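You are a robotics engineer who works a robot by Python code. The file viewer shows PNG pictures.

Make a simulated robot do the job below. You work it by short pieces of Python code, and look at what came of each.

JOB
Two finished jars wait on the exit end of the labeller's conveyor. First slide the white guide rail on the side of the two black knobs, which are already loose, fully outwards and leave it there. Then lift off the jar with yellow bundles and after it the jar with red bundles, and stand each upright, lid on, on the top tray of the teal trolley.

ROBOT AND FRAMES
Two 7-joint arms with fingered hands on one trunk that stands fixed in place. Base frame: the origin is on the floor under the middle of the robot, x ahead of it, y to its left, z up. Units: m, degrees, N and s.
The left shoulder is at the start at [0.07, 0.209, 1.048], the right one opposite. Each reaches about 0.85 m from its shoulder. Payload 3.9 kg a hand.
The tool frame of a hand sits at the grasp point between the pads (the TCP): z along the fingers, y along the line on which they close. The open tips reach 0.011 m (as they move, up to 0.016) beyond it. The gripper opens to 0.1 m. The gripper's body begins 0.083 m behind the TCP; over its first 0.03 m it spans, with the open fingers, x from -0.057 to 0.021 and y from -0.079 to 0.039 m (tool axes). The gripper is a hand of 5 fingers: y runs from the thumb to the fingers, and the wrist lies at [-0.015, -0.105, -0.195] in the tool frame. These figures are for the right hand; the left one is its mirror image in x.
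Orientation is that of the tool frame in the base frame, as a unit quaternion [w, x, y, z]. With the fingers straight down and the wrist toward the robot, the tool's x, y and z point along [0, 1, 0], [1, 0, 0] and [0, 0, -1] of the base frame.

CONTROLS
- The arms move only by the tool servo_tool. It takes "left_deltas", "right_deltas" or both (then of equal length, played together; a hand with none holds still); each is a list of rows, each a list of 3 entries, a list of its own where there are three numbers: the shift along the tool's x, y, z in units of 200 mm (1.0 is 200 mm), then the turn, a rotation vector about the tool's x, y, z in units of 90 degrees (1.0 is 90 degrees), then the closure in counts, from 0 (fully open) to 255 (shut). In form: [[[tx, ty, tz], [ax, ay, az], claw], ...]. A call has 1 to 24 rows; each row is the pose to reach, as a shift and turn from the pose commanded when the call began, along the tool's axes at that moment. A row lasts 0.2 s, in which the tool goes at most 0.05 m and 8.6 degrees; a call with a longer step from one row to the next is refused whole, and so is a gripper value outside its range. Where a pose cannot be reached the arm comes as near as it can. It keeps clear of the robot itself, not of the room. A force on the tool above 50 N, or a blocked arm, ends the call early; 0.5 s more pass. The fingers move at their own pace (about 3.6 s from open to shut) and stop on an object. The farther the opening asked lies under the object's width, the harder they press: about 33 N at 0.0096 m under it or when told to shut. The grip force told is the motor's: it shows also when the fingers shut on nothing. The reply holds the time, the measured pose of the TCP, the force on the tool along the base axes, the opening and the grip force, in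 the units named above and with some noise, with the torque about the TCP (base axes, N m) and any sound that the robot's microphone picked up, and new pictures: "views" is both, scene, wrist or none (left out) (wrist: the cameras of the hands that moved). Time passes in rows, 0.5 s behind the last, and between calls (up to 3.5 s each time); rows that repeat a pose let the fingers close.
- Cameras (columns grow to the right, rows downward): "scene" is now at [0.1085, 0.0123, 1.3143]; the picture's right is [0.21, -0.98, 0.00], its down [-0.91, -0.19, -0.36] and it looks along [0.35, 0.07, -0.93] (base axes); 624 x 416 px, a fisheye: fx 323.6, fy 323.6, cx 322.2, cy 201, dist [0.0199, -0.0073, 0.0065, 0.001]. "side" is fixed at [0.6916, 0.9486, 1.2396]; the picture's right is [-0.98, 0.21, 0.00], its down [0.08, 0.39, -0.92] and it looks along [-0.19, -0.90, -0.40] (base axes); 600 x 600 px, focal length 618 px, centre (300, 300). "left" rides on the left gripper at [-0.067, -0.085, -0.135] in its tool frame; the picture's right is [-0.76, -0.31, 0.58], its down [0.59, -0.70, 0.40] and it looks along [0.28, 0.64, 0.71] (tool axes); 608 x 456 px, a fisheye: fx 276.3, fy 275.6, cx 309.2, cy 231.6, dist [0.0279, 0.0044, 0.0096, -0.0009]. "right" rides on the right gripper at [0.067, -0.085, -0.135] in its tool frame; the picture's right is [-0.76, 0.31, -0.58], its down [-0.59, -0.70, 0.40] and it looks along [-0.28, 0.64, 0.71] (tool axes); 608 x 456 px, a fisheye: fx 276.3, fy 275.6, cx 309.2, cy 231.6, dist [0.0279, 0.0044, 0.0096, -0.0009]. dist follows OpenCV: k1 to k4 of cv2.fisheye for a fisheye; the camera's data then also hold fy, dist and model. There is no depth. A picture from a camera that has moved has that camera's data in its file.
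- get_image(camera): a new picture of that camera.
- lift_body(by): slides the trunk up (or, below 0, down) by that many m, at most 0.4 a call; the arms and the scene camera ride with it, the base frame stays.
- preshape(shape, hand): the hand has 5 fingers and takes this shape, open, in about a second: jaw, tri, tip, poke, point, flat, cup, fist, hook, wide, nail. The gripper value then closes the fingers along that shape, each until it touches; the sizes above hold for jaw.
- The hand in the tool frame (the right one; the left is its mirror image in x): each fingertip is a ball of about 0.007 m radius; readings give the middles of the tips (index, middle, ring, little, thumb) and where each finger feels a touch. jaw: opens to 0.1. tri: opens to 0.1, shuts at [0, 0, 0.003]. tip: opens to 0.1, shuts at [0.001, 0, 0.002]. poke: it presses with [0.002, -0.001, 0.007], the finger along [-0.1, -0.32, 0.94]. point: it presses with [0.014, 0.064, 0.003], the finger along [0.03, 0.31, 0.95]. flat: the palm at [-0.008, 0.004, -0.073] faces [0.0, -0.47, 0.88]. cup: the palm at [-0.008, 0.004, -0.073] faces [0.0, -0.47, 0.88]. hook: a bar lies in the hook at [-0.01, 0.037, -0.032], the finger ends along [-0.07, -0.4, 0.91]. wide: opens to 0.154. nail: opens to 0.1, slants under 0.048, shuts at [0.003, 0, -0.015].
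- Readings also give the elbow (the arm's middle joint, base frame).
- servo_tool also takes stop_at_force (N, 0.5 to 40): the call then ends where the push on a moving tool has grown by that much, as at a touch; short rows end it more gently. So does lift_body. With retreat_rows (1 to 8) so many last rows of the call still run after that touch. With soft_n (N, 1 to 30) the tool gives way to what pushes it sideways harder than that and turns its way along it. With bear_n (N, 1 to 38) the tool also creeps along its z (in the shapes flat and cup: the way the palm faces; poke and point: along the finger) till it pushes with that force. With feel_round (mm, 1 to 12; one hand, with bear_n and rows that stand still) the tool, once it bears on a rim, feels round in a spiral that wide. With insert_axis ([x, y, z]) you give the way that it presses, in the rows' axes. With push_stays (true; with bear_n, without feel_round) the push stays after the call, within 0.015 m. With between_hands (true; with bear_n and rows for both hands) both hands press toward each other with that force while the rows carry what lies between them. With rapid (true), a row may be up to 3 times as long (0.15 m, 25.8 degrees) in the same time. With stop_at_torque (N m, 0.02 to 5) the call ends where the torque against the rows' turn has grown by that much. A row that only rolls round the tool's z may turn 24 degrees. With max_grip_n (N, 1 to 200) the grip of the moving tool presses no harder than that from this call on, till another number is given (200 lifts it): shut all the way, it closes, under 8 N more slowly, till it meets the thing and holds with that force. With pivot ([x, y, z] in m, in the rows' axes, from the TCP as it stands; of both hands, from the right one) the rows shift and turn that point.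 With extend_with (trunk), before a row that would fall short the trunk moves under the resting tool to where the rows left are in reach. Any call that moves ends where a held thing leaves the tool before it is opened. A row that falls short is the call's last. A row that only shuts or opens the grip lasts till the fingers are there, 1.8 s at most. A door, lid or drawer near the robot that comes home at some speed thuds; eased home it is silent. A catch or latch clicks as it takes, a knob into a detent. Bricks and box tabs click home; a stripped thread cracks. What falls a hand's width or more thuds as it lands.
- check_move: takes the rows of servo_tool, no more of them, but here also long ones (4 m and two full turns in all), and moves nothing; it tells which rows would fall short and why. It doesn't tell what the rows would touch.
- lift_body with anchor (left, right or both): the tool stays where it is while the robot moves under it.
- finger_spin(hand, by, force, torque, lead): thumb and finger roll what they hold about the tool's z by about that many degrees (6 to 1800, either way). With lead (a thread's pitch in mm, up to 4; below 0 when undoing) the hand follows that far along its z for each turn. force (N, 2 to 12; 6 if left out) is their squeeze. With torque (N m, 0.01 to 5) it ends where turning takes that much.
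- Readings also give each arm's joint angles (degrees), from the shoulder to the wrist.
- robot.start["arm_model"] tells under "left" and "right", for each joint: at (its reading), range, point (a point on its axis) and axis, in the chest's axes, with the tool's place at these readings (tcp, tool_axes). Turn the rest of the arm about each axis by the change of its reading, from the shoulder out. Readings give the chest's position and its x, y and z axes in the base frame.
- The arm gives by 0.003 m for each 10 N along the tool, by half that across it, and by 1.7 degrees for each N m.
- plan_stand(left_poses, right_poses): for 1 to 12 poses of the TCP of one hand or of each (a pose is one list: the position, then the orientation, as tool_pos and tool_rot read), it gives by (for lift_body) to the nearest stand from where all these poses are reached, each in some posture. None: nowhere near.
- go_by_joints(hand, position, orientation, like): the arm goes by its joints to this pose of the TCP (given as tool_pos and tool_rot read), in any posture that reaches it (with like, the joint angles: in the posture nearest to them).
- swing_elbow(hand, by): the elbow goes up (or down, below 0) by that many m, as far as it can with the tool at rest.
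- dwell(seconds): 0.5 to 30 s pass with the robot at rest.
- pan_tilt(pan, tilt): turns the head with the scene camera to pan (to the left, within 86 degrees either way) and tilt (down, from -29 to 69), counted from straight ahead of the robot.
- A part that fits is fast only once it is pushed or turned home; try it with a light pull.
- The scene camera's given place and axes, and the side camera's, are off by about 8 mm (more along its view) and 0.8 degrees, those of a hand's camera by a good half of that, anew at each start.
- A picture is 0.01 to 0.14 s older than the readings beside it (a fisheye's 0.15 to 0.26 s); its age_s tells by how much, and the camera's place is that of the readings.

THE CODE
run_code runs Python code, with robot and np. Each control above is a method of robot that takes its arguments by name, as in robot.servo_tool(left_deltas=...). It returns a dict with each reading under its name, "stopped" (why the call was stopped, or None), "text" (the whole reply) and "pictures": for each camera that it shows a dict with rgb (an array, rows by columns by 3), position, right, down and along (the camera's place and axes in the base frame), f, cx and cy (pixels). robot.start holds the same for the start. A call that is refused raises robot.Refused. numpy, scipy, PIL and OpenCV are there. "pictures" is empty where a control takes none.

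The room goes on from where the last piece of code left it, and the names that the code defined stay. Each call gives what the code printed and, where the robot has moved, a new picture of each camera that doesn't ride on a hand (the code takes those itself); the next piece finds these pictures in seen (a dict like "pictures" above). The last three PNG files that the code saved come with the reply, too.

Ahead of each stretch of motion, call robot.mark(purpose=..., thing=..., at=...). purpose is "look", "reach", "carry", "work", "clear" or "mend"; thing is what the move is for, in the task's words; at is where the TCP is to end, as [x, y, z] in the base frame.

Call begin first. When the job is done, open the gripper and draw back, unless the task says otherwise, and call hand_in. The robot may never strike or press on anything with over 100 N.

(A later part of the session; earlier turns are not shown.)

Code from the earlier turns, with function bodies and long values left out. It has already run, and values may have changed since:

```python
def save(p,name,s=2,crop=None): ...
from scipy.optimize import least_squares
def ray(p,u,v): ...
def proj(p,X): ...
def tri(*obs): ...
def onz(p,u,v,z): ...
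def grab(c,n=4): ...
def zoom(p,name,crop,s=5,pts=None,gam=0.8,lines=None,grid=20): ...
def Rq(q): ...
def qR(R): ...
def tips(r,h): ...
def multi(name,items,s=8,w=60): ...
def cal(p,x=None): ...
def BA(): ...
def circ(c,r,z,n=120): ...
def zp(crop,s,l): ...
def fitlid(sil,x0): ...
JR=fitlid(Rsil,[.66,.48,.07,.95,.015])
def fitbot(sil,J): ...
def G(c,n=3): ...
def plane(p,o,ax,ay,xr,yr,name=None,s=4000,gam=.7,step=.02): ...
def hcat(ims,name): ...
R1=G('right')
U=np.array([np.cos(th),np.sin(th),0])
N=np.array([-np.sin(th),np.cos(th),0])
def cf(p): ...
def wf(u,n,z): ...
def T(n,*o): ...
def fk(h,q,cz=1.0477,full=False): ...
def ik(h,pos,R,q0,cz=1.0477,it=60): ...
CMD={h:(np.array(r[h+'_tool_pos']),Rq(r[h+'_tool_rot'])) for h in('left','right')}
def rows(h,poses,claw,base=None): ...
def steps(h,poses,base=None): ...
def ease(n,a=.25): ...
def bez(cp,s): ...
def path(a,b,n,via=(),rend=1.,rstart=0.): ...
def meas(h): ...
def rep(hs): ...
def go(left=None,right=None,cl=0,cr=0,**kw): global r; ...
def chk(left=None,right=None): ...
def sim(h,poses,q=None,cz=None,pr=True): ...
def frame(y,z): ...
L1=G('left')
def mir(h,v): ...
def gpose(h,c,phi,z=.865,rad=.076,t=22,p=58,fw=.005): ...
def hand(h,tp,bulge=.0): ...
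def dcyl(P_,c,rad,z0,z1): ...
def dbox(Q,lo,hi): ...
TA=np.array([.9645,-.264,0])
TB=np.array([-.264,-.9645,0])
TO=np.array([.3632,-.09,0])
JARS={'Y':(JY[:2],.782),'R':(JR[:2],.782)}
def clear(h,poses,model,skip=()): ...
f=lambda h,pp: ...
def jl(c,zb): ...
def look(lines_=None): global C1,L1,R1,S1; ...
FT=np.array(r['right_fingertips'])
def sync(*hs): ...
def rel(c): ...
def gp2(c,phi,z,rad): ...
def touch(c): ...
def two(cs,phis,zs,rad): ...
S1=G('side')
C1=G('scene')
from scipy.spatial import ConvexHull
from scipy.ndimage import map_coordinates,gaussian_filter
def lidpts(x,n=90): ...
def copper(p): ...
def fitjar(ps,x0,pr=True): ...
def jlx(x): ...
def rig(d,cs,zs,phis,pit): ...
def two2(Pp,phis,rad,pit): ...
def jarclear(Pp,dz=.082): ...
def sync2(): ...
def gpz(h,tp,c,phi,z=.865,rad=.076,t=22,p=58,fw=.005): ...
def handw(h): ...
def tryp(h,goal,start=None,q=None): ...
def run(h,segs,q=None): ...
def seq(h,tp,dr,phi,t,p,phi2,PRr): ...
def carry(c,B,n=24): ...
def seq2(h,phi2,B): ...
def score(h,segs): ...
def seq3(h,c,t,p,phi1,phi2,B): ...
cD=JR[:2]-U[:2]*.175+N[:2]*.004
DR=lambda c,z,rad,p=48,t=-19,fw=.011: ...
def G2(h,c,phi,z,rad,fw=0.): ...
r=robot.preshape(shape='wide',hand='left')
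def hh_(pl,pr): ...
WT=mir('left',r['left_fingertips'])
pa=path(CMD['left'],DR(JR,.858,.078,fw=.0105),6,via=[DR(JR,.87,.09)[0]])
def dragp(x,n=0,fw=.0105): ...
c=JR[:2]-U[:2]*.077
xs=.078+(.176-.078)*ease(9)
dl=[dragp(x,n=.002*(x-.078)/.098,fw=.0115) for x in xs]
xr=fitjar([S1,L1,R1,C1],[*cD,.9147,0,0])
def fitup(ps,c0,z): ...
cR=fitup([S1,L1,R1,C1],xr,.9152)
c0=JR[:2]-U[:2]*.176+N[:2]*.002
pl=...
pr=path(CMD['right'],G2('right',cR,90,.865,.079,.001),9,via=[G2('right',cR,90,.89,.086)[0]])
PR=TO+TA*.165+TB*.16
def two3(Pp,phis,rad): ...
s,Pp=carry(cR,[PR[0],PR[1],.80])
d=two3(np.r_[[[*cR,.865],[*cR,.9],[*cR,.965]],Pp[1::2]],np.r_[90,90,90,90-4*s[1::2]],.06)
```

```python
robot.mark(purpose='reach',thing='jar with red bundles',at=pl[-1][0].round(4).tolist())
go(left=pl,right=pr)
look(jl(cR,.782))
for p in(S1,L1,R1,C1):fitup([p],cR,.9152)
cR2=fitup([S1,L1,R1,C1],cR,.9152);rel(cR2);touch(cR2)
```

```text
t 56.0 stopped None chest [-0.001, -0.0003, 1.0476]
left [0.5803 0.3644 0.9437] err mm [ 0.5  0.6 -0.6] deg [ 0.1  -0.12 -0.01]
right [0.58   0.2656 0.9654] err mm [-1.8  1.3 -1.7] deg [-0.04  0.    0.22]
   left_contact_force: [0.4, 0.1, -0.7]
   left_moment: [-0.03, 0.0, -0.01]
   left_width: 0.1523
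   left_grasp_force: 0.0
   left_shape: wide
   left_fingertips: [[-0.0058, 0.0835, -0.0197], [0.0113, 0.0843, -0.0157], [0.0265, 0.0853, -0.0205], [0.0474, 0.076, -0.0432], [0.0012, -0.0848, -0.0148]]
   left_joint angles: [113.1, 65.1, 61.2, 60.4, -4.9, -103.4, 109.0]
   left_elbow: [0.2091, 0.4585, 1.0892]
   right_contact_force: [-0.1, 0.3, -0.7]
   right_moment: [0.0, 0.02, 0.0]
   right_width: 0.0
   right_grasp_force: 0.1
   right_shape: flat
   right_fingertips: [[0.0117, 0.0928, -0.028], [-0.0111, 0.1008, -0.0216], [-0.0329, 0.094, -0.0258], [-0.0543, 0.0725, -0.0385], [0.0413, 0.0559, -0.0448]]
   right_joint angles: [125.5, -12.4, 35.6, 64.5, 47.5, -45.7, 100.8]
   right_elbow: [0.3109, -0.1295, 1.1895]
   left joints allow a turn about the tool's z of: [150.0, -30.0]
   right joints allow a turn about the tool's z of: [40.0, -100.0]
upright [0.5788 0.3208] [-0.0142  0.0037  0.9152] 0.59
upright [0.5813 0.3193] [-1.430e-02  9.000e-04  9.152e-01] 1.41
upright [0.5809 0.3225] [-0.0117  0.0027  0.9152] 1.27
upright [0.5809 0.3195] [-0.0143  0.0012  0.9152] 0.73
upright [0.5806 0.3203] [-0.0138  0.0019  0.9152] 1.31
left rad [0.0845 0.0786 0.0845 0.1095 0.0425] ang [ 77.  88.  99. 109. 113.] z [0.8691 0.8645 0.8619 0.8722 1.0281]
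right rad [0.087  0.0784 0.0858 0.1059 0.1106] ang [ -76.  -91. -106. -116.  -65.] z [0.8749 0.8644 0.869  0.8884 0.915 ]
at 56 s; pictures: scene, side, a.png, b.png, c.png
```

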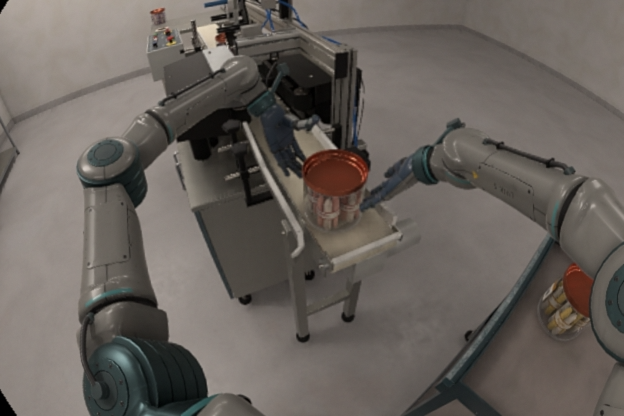

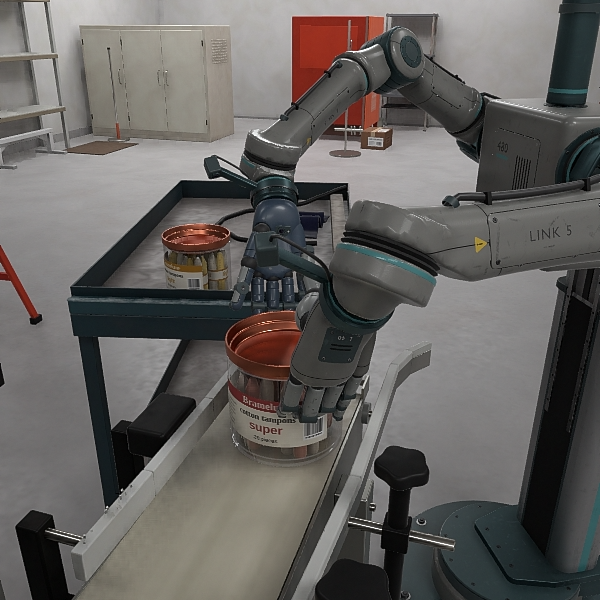

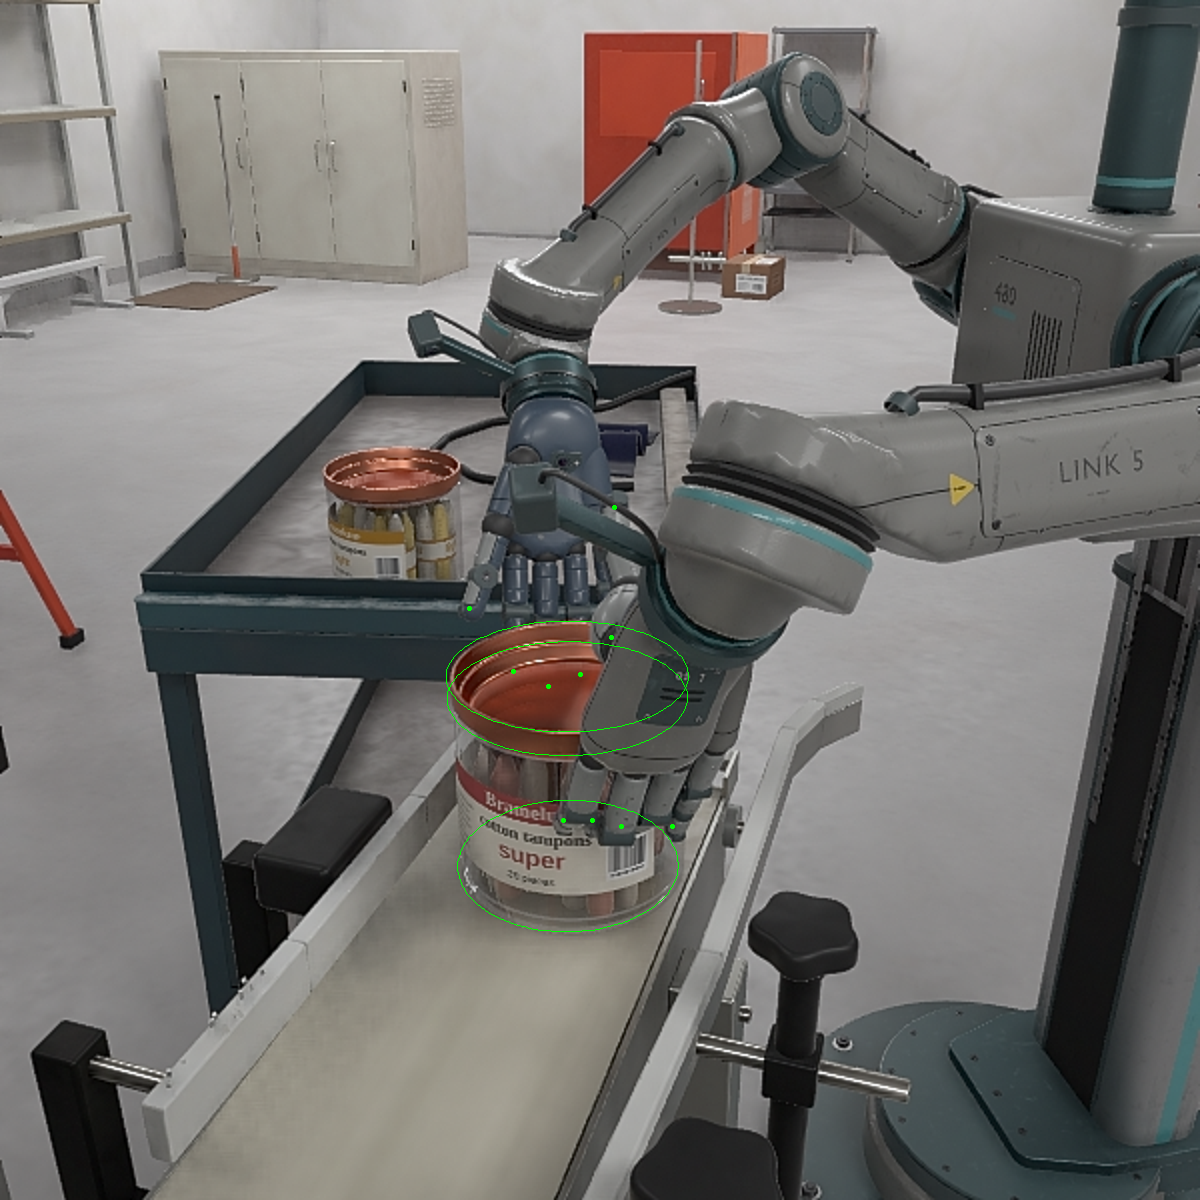

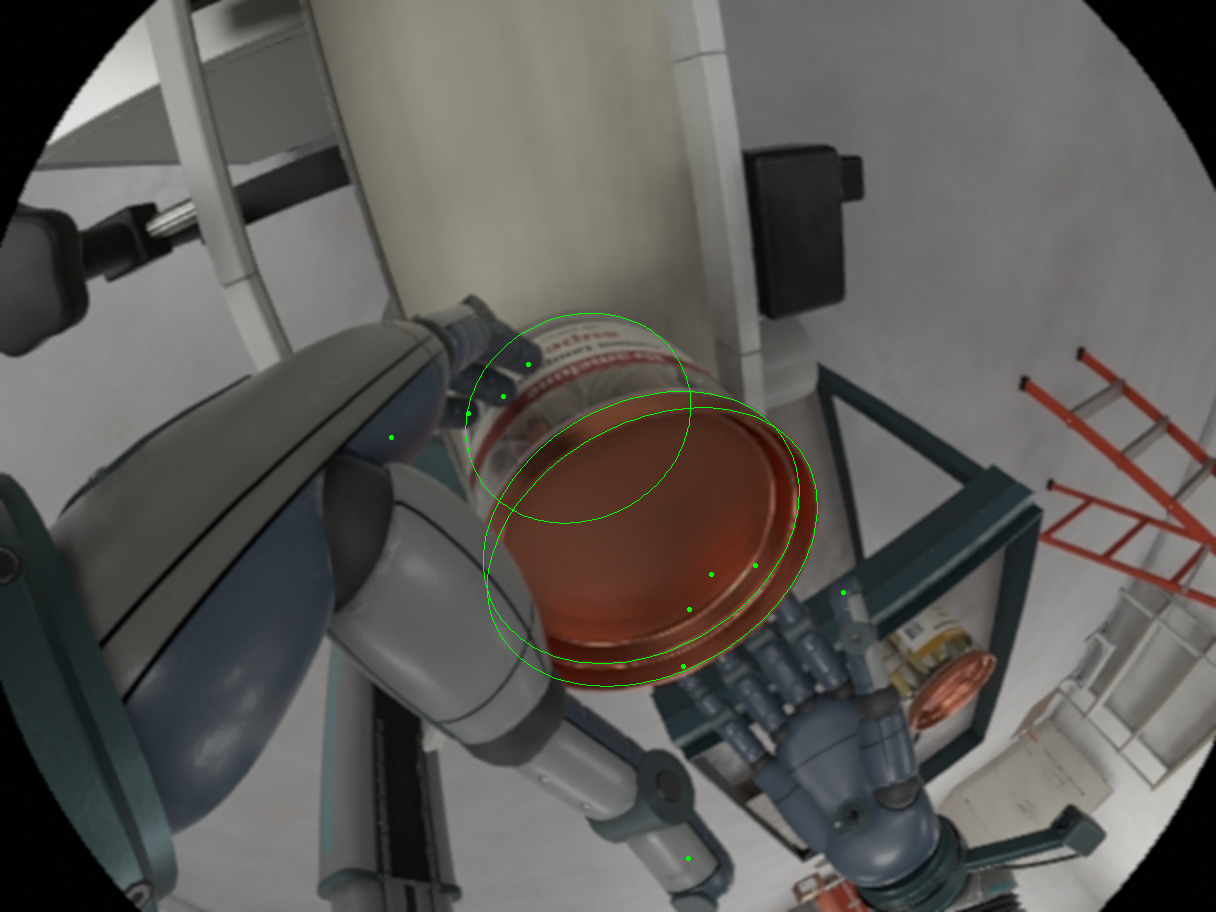

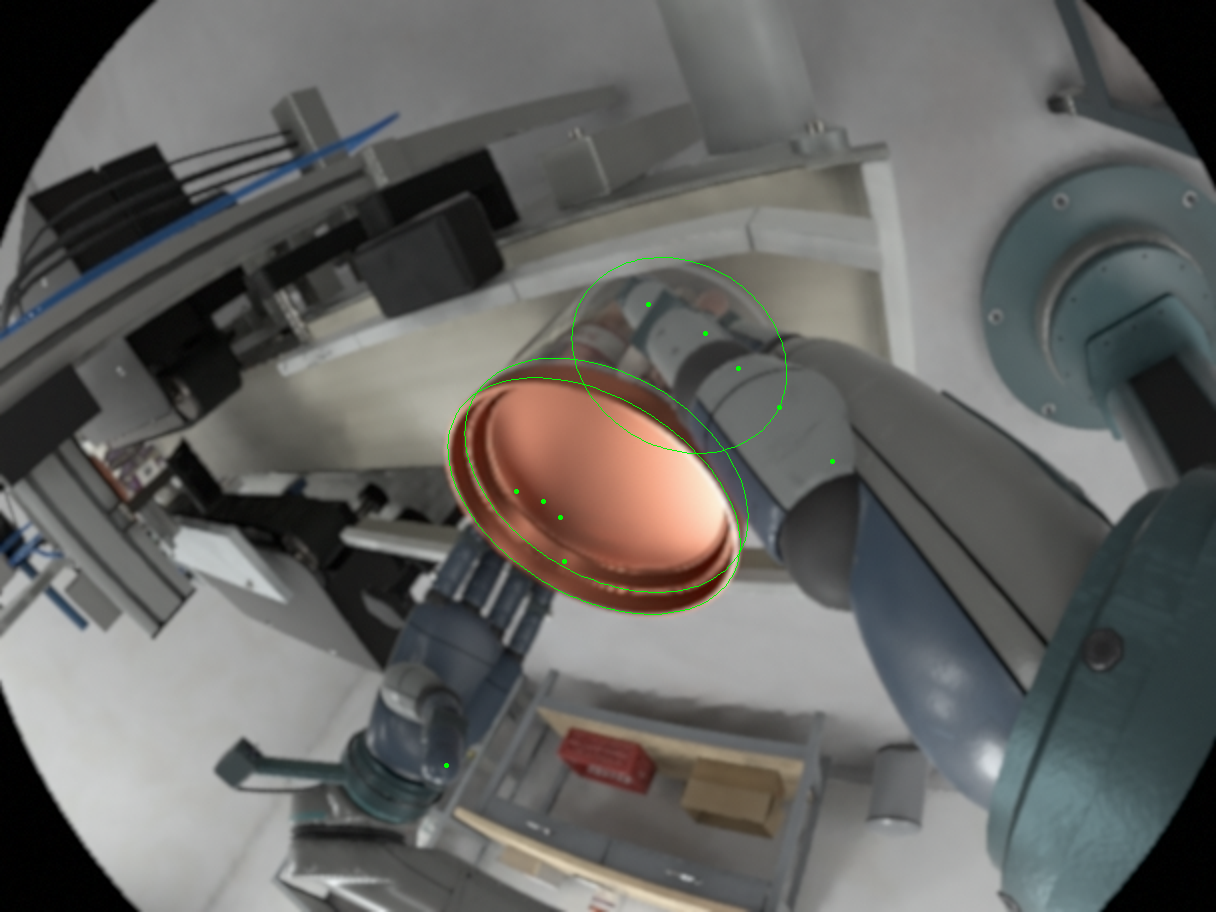

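```python
cR=cR2;sync('left','right');RAD=.059
d=two3([[*cR,.865]]*6,90,[.077,.073,.068,.064,.061,RAD])
go(**d);rel(cR);touch(cR)
f_=(r['left_contact_force'][1]-r['right_contact_force'][1])/2
if 6<f_<18 and not r['stopped']:
    robot.mark(purpose='carry',thing='jar with red bundles',at=G2('left',PR,86,.8,RAD)[0].round(4).tolist())
    go(**two3([[*cR,z] for z in(.868,.873,.880)],90,RAD));rel(cR);touch(cR)
look();xr=fitjar([S1,L1,R1,C1],[*cR,.927,0,0]);look(jlx(xr))
```

```text
t 57.7 stopped None chest [-0.0014, -0.0003, 1.0476]
left [0.578  0.3512 0.9458] err mm [-1.1  6.3  1.5] deg [ 1.78 -0.16  0.46]
right [0.5808 0.2803 0.9679] err mm [-0.3 -5.1  0.8] deg [-1.82  0.    0.12]
   left_contact_force: [-0.3, 13.0, 2.7]
   left_moment: [1.19, -0.04, 0.04]
   left_width: 0.1531
   left_grasp_force: 0.0
   left_shape: wide
   left_fingertips: [[-0.0059, 0.083, -0.0216], [0.0112, 0.0881, -0.0191], [0.0265, 0.0853, -0.0205], [0.0474, 0.076, -0.0432], [0.0012, -0.0848, -0.0148]]
   left_touch: [[-0.0053, 0.0806, -0.0156], [0.0118, 0.0871, -0.015], [0.0264, 0.0826, -0.0147], -, -]
   left_joint angles: [115.4, 66.1, 60.4, 65.1, -8.4, -100.3, 111.0]
   left_elbow: [0.1998, 0.4601, 1.0927]
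   right_contact_force: [-0.7, -9.2, 2.6]
   right_moment: [-1.1, 0.05, -0.03]
   right_width: 0.0
   right_grasp_force: 0.1
   right_shape: flat
   right_fingertips: [[0.0117, 0.0928, -0.028], [-0.0116, 0.1075, -0.0297], [-0.0334, 0.0941, -0.0275], [-0.0543, 0.0725, -0.0385], [0.0413, 0.0559, -0.0448]]
   right_touch: [-, [-0.0114, 0.1061, -0.0245], [-0.0303, 0.094, -0.0221], -, -]
   right_joint angles: [125.3, -16.1, 34.2, 59.9, 46.7, -47.9, 105.8]
   right_elbow: [0.3091, -0.1121, 1.1853]
   left joints allow a turn about the tool's z of: [150.0, -30.0]
   right joints allow a turn about the tool's z of: [30.0, -100.0]
left rad [0.0749 0.072  0.0742 0.0998 0.03  ] ang [ 77.  90. 102. 113. 129.] z [0.8734 0.8649 0.8652 0.8761 1.03  ]
right rad [0.0758 0.0752 0.0761 0.0945 0.0993] ang [ -74.  -90. -108. -119.  -62.] z [0.8784 0.8614 0.8724 0.8922 0.919 ]
left 0 rad 0.0685 ang 77.0 z 0.874
left 1 rad 0.0678 ang 90.0 z 0.8647
left 2 rad 0.068 ang 103.0 z 0.8663
right 1 rad 0.0699 ang -90.0 z 0.8626
right 2 rad 0.07 ang -107.0 z 0.8725
t 58.8 stopped None chest [-0.0004, -0.0002, 1.0476]
left [0.579  0.3522 0.9565] err mm [-0.1  7.3 -2.8] deg [1.81 0.2  0.18]
right [0.5831 0.2792 0.9788] err mm [ 2.  -6.2 -3.3] deg [-2.48  0.09  0.17]
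   left_contact_force: [0.6, 13.5, -0.7]
   left_moment: [1.04, 0.0, 0.01]
   left_width: 0.1532
   left_grasp_force: 0.1
   left_shape: wide
   left_fingertips: [[-0.0051, 0.0824, -0.0201], [0.0121, 0.0866, -0.0197], [0.0265, 0.0853, -0.0205], [0.0474, 0.076, -0.0432], [0.0012, -0.0848, -0.0148]]
   left_touch: [[-0.0046, 0.0803, -0.0145], [0.0136, 0.0856, -0.0146], -, -, -]
   left_joint angles: [116.8, 65.8, 60.2, 64.8, -7.7, -102.0, 112.7]
   left_elbow: [0.2044, 0.4611, 1.0979]
   right_contact_force: [0.3, -14.1, -1.6]
   right_moment: [-1.37, 0.05, 0.03]
   right_width: 0.0
   right_grasp_force: 0.1
   right_shape: flat
   right_fingertips: [[0.0117, 0.0928, -0.028], [-0.0101, 0.1056, -0.0269], [-0.0316, 0.0926, -0.0263], [-0.0543, 0.0725, -0.0385], [0.0413, 0.0559, -0.0448]]
   right_touch: [-, [-0.0112, 0.1056, -0.023], [-0.0312, 0.0936, -0.0203], -, -]
   right_joint angles: [126.4, -16.4, 33.9, 58.9, 46.4, -49.8, 108.3]
   right_elbow: [0.3035, -0.1124, 1.1924]
   left joints allow a turn about the tool's z of: [160.0, -30.0]
   right joints allow a turn about the tool's z of: [30.0, -100.0]
left rad [0.0743 0.0732 0.0751 0.1006 0.0299] ang [ 77.  90. 101. 112. 126.] z [0.884  0.877  0.876  0.887  1.0408]
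right rad [0.0784 0.0747 0.0759 0.0952 0.1018] ang [ -72.  -87. -105. -118.  -61.] z [0.8896 0.8746 0.8853 0.9036 0.9303]
left 0 rad 0.0683 ang 77.0 z 0.8845
left 1 rad 0.0681 ang 91.0 z 0.8764
right 1 rad 0.0707 ang -88.0 z 0.8742
right 2 rad 0.07 ang -106.0 z 0.8839
lid top [0.5809 0.3191 0.9252] axis lean deg [-0.6  1.7] bottom [0.5825 0.3151 0.7927] n [41, 59, 69, 69] rms 1.26
at 59 s; pictures: scene, side, a.png, b.png, c.png
```

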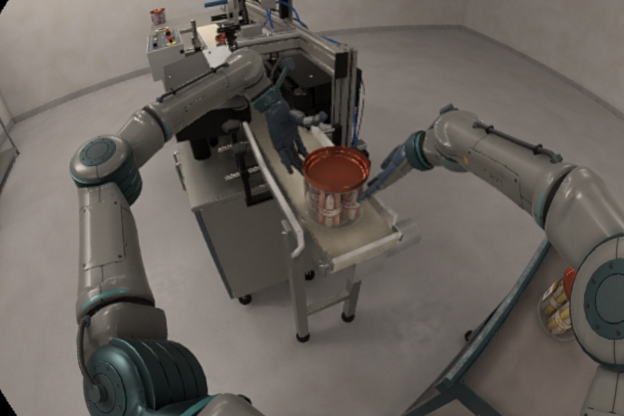

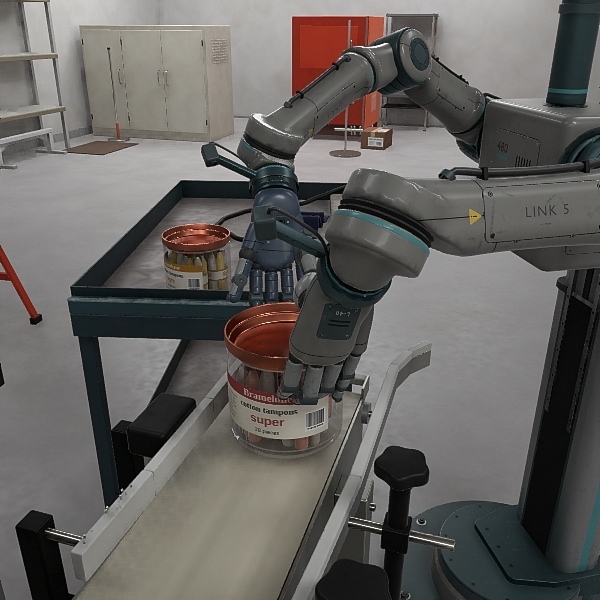

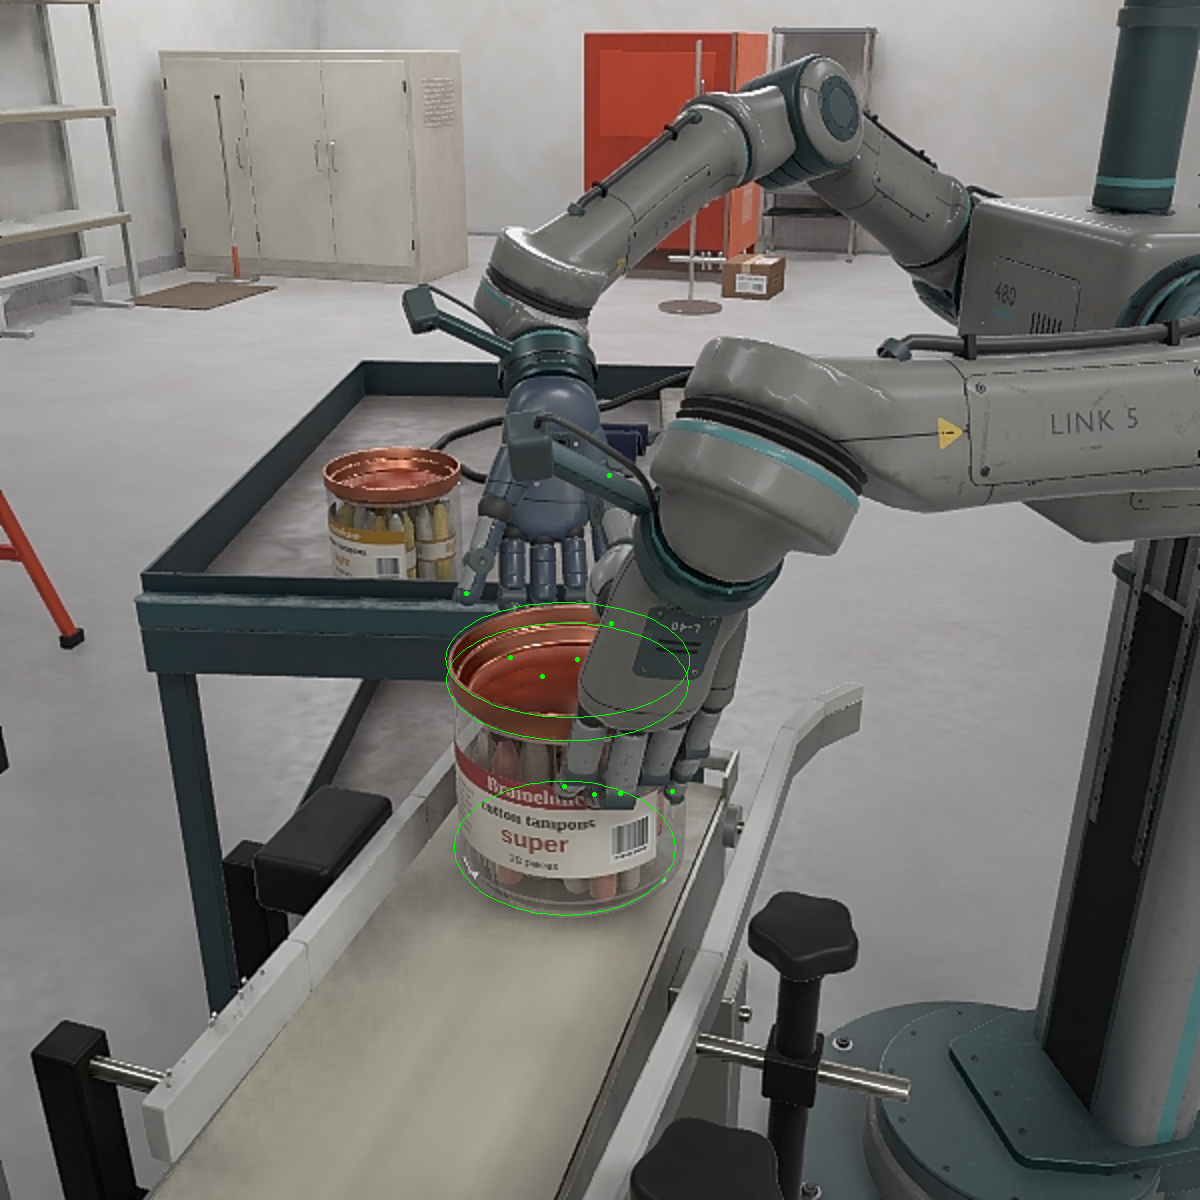

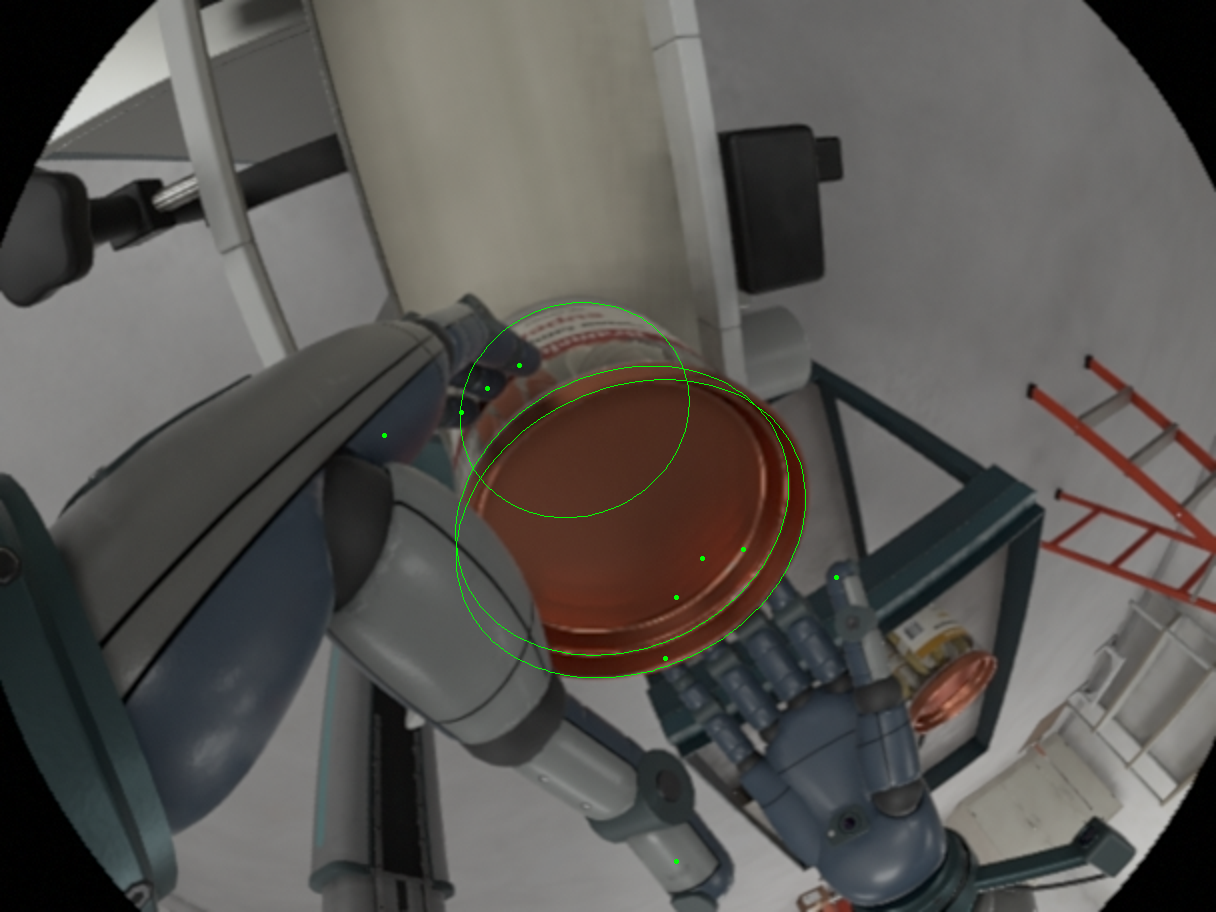

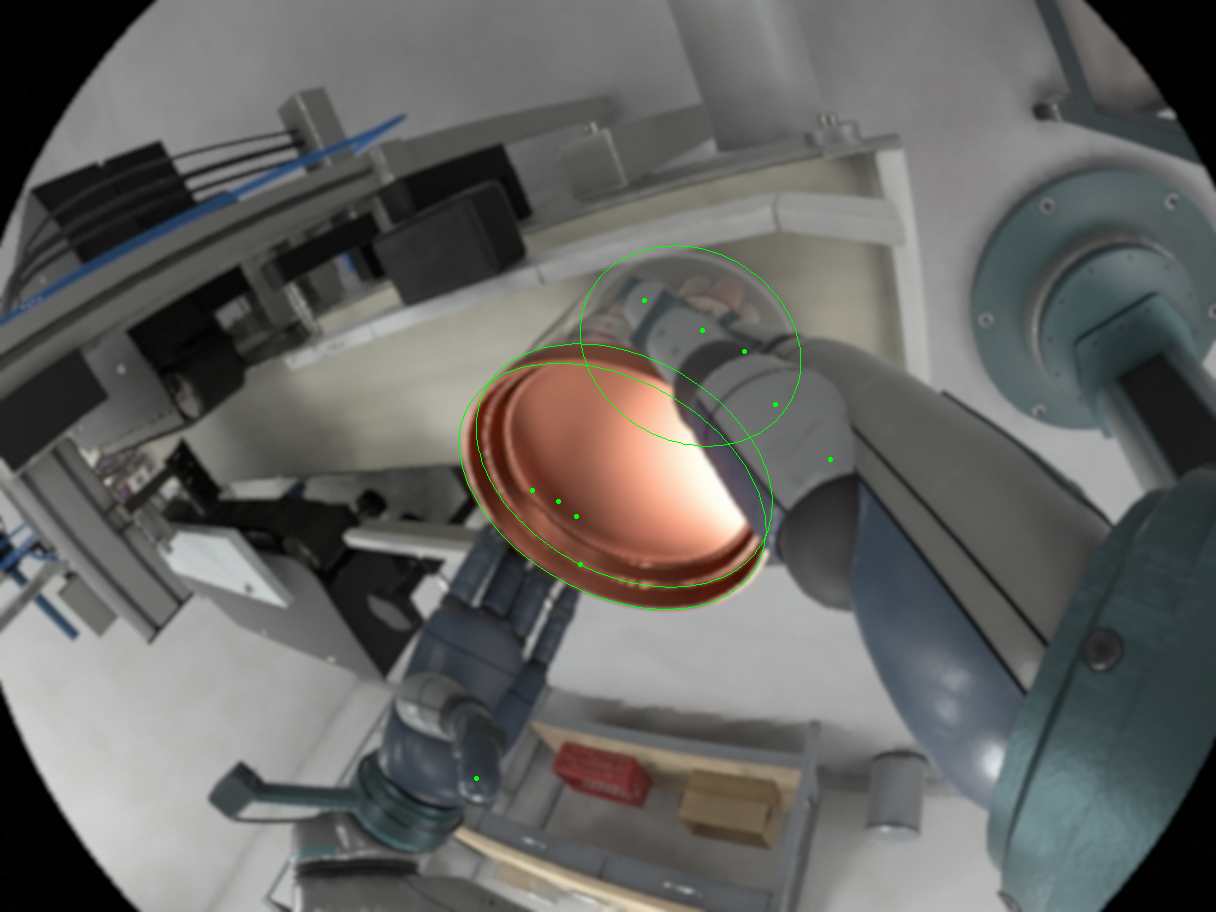

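```python
s=ease(7);c1=cR+(N*.006-U*.004)[:2]
go(**two3([[*(cR+(c1-cR)*min(1,2*x)),.880+(.969-.880)*x] for x in s],90,RAD));rel(c1);touch(c1)
look();xr=fitjar([S1,L1,R1,C1],[*c1,1.016,0,0]);look(jlx(xr))
HELD='R'
s=ease(24);A_=np.array([*c1,.969]);B_=np.array([*PR[:2],.822])
Pp=bez([A_,A_+[0.01,-.2,.04],B_+[0.05,.14,.13],B_+[-.005,-.01,.13],B_],s)
d=two3(Pp,90-3*s,RAD)
print(steps('left',d['left']));jarclear(Pp,.084);print(Pp.round(3)[::2])
clear('left',d['left'],handw('left'),skip=('jarR','lidR'));clear('right',d['right'],hand('right',FT),skip=('jarR','lidR'))
for h in d:print(run(h,[d[h]]))
chk(**d)
```

```text
t 60.7 stopped None chest [0.0004, -0.0004, 1.0483]
left [0.5701 0.3535 1.0459] err mm [-1.8  9.1 -2.4] deg [2.19 0.16 0.53]
right [0.577  0.2771 1.0673] err mm [ 3.1 -7.7 -3.8] deg [-3.04 -0.08  0.14]
   left_contact_force: [-0.6, 15.7, -1.4]
   left_moment: [1.16, 0.06, 0.02]
   left_width: 0.1527
   left_grasp_force: 0.0
   left_shape: wide
   left_fingertips: [[-0.0067, 0.0829, -0.0201], [0.0111, 0.0831, -0.0155], [0.0272, 0.0839, -0.0205], [0.0474, 0.076, -0.0432], [0.0012, -0.0848, -0.0148]]
   left_touch: [-, [0.012, 0.0821, -0.0126], -, -, -]
   left_joint angles: [124.6, 63.3, 62.7, 60.6, -2.2, -115.4, 125.0]
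   left_elbow: [0.2049, 0.4532, 1.1263]
   right_contact_force: [0.3, -14.8, -1.1]
   right_moment: [-1.54, -0.07, 0.01]
   right_width: 0.0
   right_grasp_force: 0.1
   right_shape: flat
   right_fingertips: [[0.0117, 0.0928, -0.028], [-0.0113, 0.1027, -0.0244], [-0.0333, 0.0923, -0.0263], [-0.0543, 0.0725, -0.0385], [0.0413, 0.0559, -0.0448]]
   right_touch: [-, [-0.0122, 0.1026, -0.0199], -, -, -]
   right_joint angles: [134.2, -16.0, 34.9, 55.2, 46.3, -59.3, 120.3]
   right_elbow: [0.2829, -0.1111, 1.22]
   left joints allow a turn about the tool's z of: [170.0, -30.0]
   right joints allow a turn about the tool's z of: [20.0, -190.0]
left rad [0.0768 0.0707 0.0776 0.1033 0.0319] ang [ 78.  91. 103. 113. 127.] z [0.9735 0.9691 0.9669 0.9768 1.1301]
right rad [0.0811 0.0745 0.0783 0.0967 0.1041] ang [ -72.  -88. -105. -116.  -61.] z [0.9785 0.966  0.9741 0.9924 1.0195]
left 1 rad 0.0676 ang 92.0 z 0.9691
right 1 rad 0.07 ang -88.0 z 0.9657
lid top [0.5737 0.3208 1.0172] axis lean deg [-1.4  1.6] bottom [0.577  0.317  0.8848] n [31, 72, 72, 68] rms 1.07
(np.float64(0.0371), np.float64(0.16))
jar {'fartip': (0.0254, 3), 'jarY': (0.0295, 18), 'lidY': (0.0289, 17)}
[[ 0.574  0.315  0.97 ]
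 [ 0.574  0.287  0.975]
 [ 0.574  0.234  0.98 ]
 [ 0.569  0.161  0.982]
 [ 0.561  0.088  0.98 ]
 [ 0.551  0.014  0.974]
 [ 0.538 -0.058  0.966]
 [ 0.522 -0.129  0.953]
 [ 0.505 -0.199  0.934]
 [ 0.488 -0.26   0.899]
 [ 0.48  -0.286  0.855]
 [ 0.48  -0.288  0.827]]
left {}
right {}
[j6 -115..-29 dq 5 mg j7:16 e0.000]
[j6 -89..-56 dq 5 mg j1:2 e0.000]
every row is in reach
left fingertips at the last pose, as now bent (base frame): [[0.502, -0.227, 0.83], [0.483, -0.23, 0.823], [0.469, -0.225, 0.823], [0.448, -0.203, 0.832], [0.463, -0.269, 0.988]]
right fingertips at the last pose, as now bent (base frame): [[0.501, -0.353, 0.833], [0.48, -0.346, 0.822], [0.457, -0.35, 0.828], [0.433, -0.36, 0.847], [0.526, -0.371, 0.873]]
at 61 s; pictures: scene, side, a.png, b.png, c.png
```

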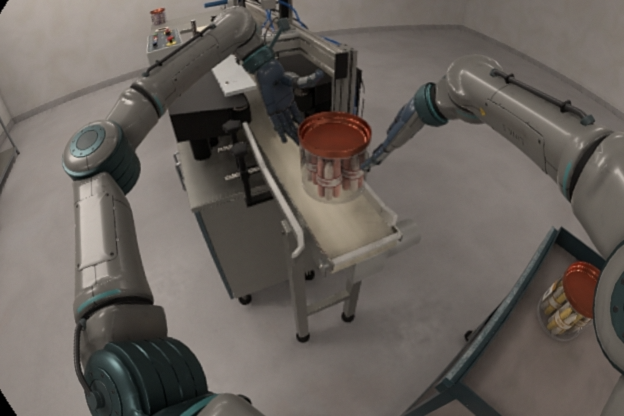

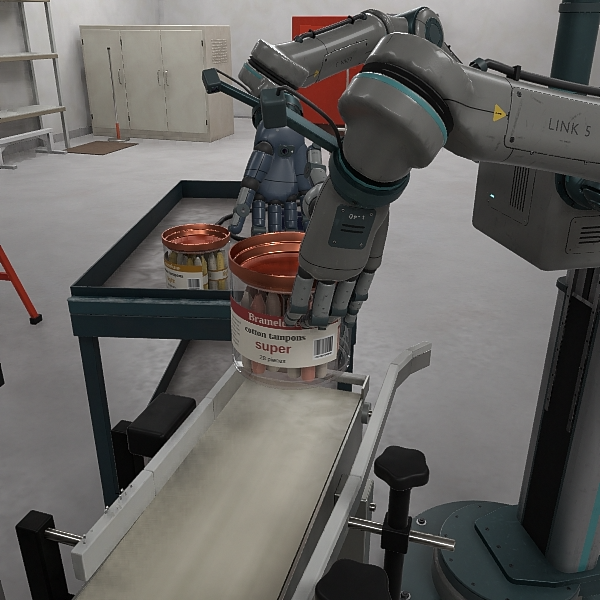

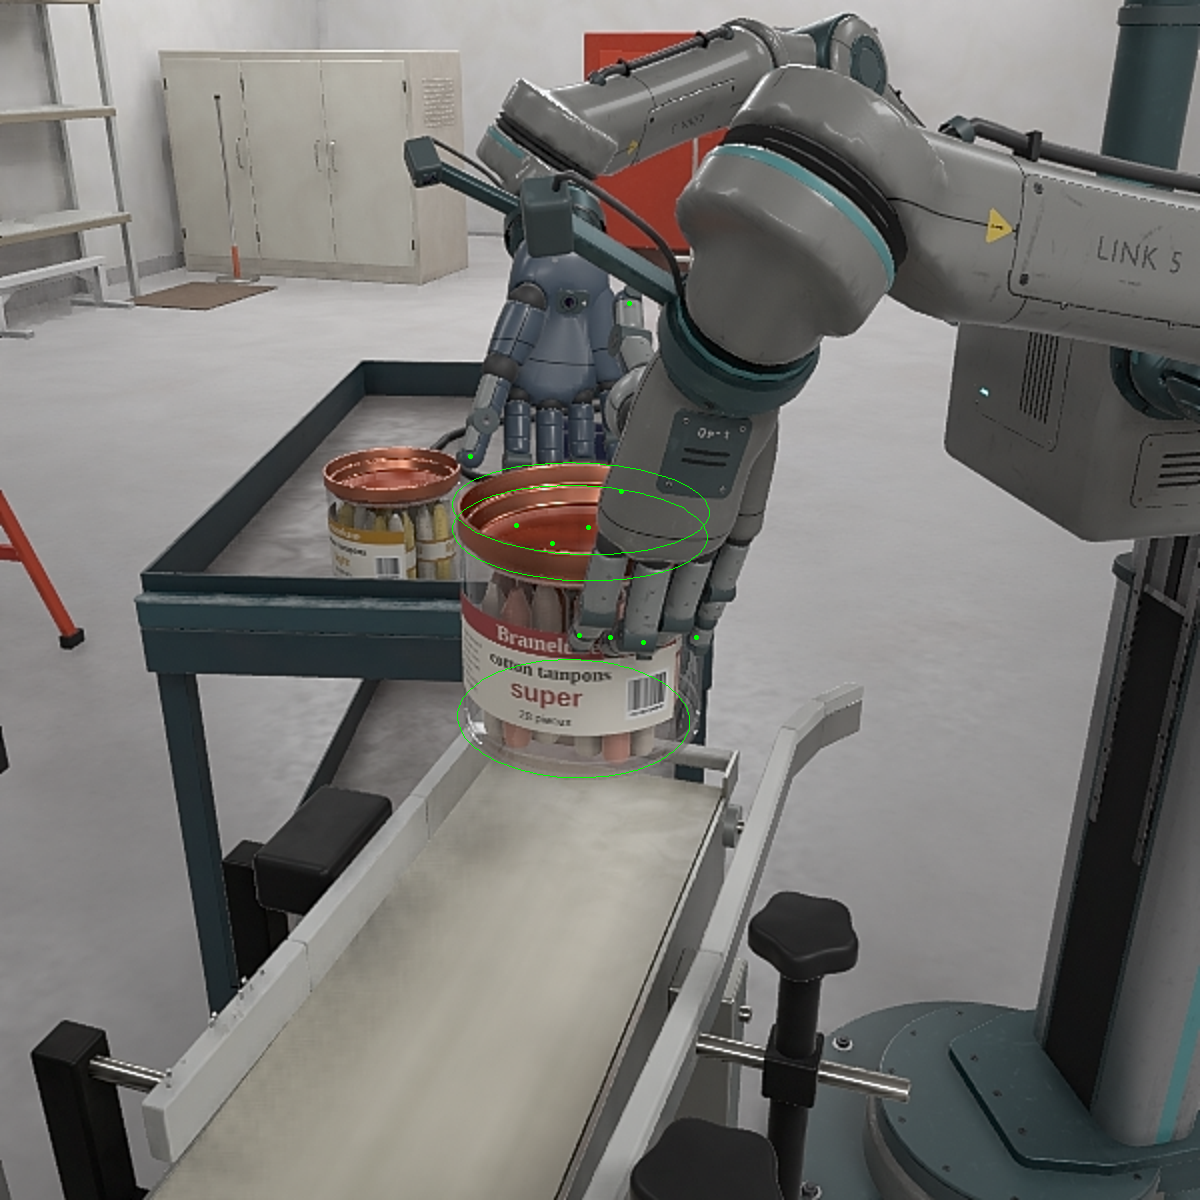

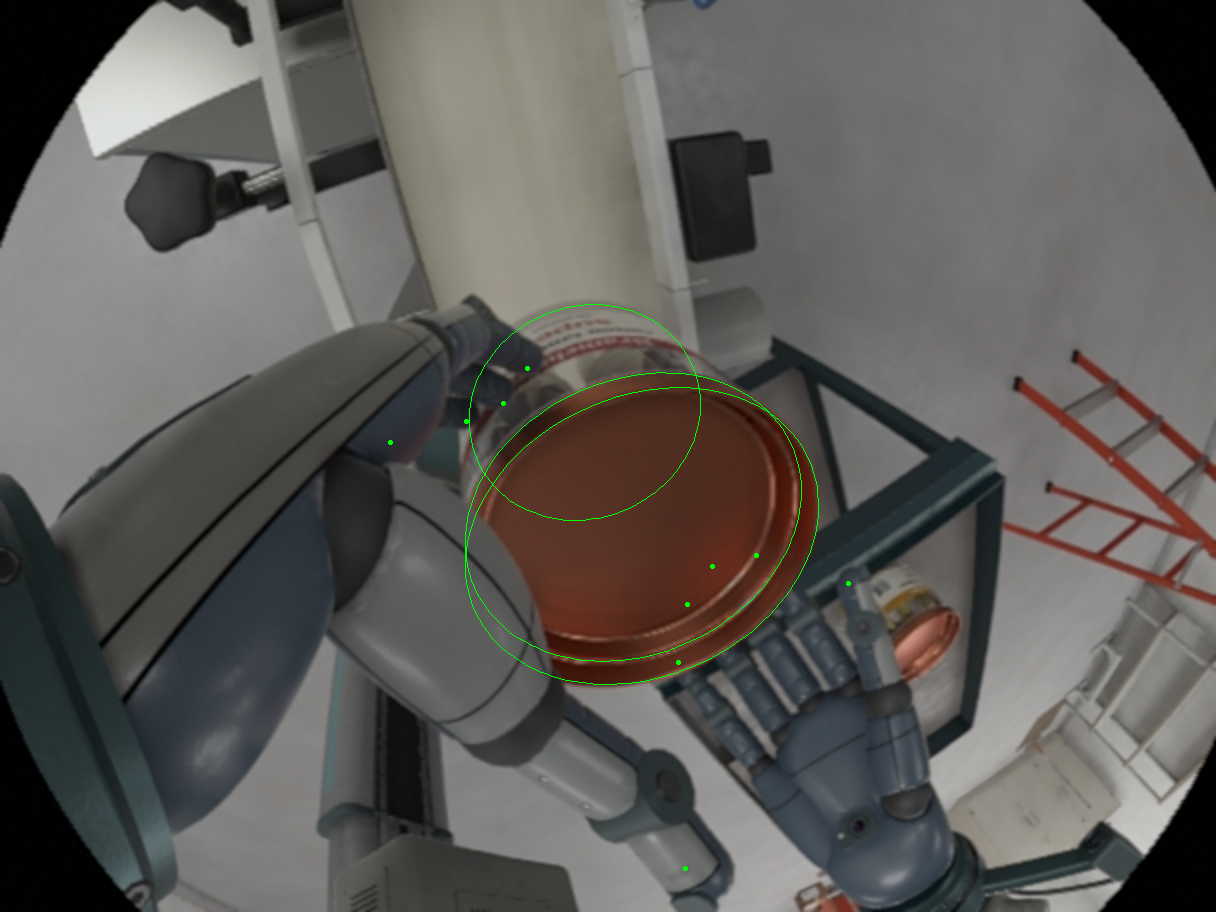

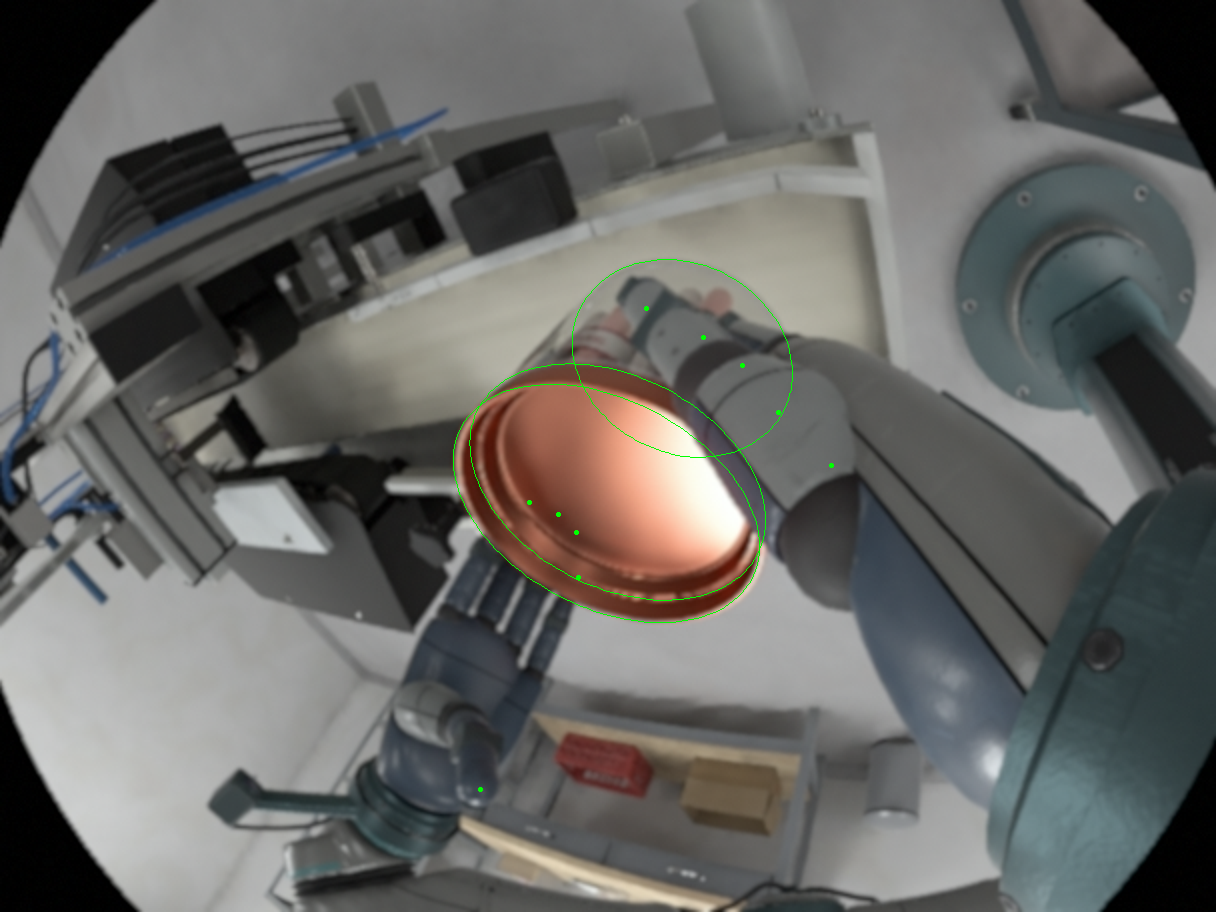

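```python
B_=np.array([*PR[:2],.819])
Pp=bez([A_,A_+[0.01,-.2,.04],B_+[0.04,.14,.11],B_+[-.008,-.01,.12],B_],s)
d=two3(Pp,90-1.5*s,RAD);jarclear(Pp,.084)
for h in d:print(run(h,[d[h]]))
t_=robot.check_move(left_deltas=rows('left',d['left'],0),right_deltas=rows('right',d['right'],0))['text'];print(t_[:40])
assert t_.startswith('every row is in reach')
go(**d);rel(PR);touch(PR)
look();xr=fitjar([S1,L1,R1],[*PR[:2],.868,0,0]);look(jlx(xr))
```

```text
jar {'fartip': (0.0227, 8)}
[j6 -115..-27 dq 5 mg j7:13 e0.000]
[j6 -90..-56 dq 5 mg j1:3 e0.000]
every row is in reach
left fingertips at
t 66.4 stopped None chest [0.0002, 0.0003, 1.0474]
left [ 0.4808 -0.2561  0.8978] err mm [ 1.6  7.2 -0.5] deg [ 2.58 -0.02  0.41]
right [ 0.4822 -0.3328  0.919 ] err mm [  2.6 -10.   -2.1] deg [-3.13  0.35  0.25]
   left_contact_force: [0.0, 16.4, -0.6]
   left_moment: [1.26, 0.01, 0.02]
   left_width: 0.1529
   left_grasp_force: 0.1
   left_shape: wide
   left_fingertips: [[-0.0067, 0.0829, -0.0201], [0.0092, 0.0848, -0.0172], [0.0272, 0.0839, -0.0205], [0.0474, 0.076, -0.0432], [0.0012, -0.0848, -0.0148]]
   left_touch: [-, [0.0106, 0.083, -0.014], -, -, -]
   left_joint angles: [124.7, -0.8, 54.7, 91.4, -29.0, -26.5, 150.3]
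   left_elbow: [0.3176, 0.1799, 1.1962]
   right_contact_force: [0.9, -16.6, -2.0]
   right_moment: [-1.61, -0.02, 0.05]
   right_width: 0.0
   right_grasp_force: 0.0
   right_shape: flat
   right_fingertips: [[0.0117, 0.0928, -0.028], [-0.0107, 0.1011, -0.0229], [-0.0334, 0.0925, -0.0278], [-0.0543, 0.0725, -0.0385], [0.0413, 0.0559, -0.0448]]
   right_touch: [-, [-0.0114, 0.1025, -0.0188], -, -, -]
   right_joint angles: [157.9, 54.5, -11.1, 87.9, 27.1, -87.2, 82.6]
   right_elbow: [0.1564, -0.4475, 1.1824]
   left joints allow a turn about the tool's z of: [20.0, -70.0]
   right joints allow a turn about the tool's z of: [50.0, -120.0]
left rad [0.0761 0.0714 0.0756 0.1007 0.0281] ang [ 74.  85.  99. 110. 123.] z [0.8257 0.8204 0.819  0.8291 0.9819]
right rad [0.0831 0.0752 0.0823 0.0991 0.1058] ang [ -75.  -89. -106. -117.  -63.] z [0.8301 0.8193 0.8259 0.8445 0.871 ]
left 1 rad 0.0678 ang 86.0 z 0.821
right 1 rad 0.0713 ang -90.0 z 0.8175
lid top [ 0.4812 -0.2888  0.8692] axis lean deg [-1.3  1.5] bottom [ 0.4842 -0.2922  0.7368] n [40, 66, 67] rms 1.19
at 67 s; pictures: scene, side, a.png, b.png, c.png
```

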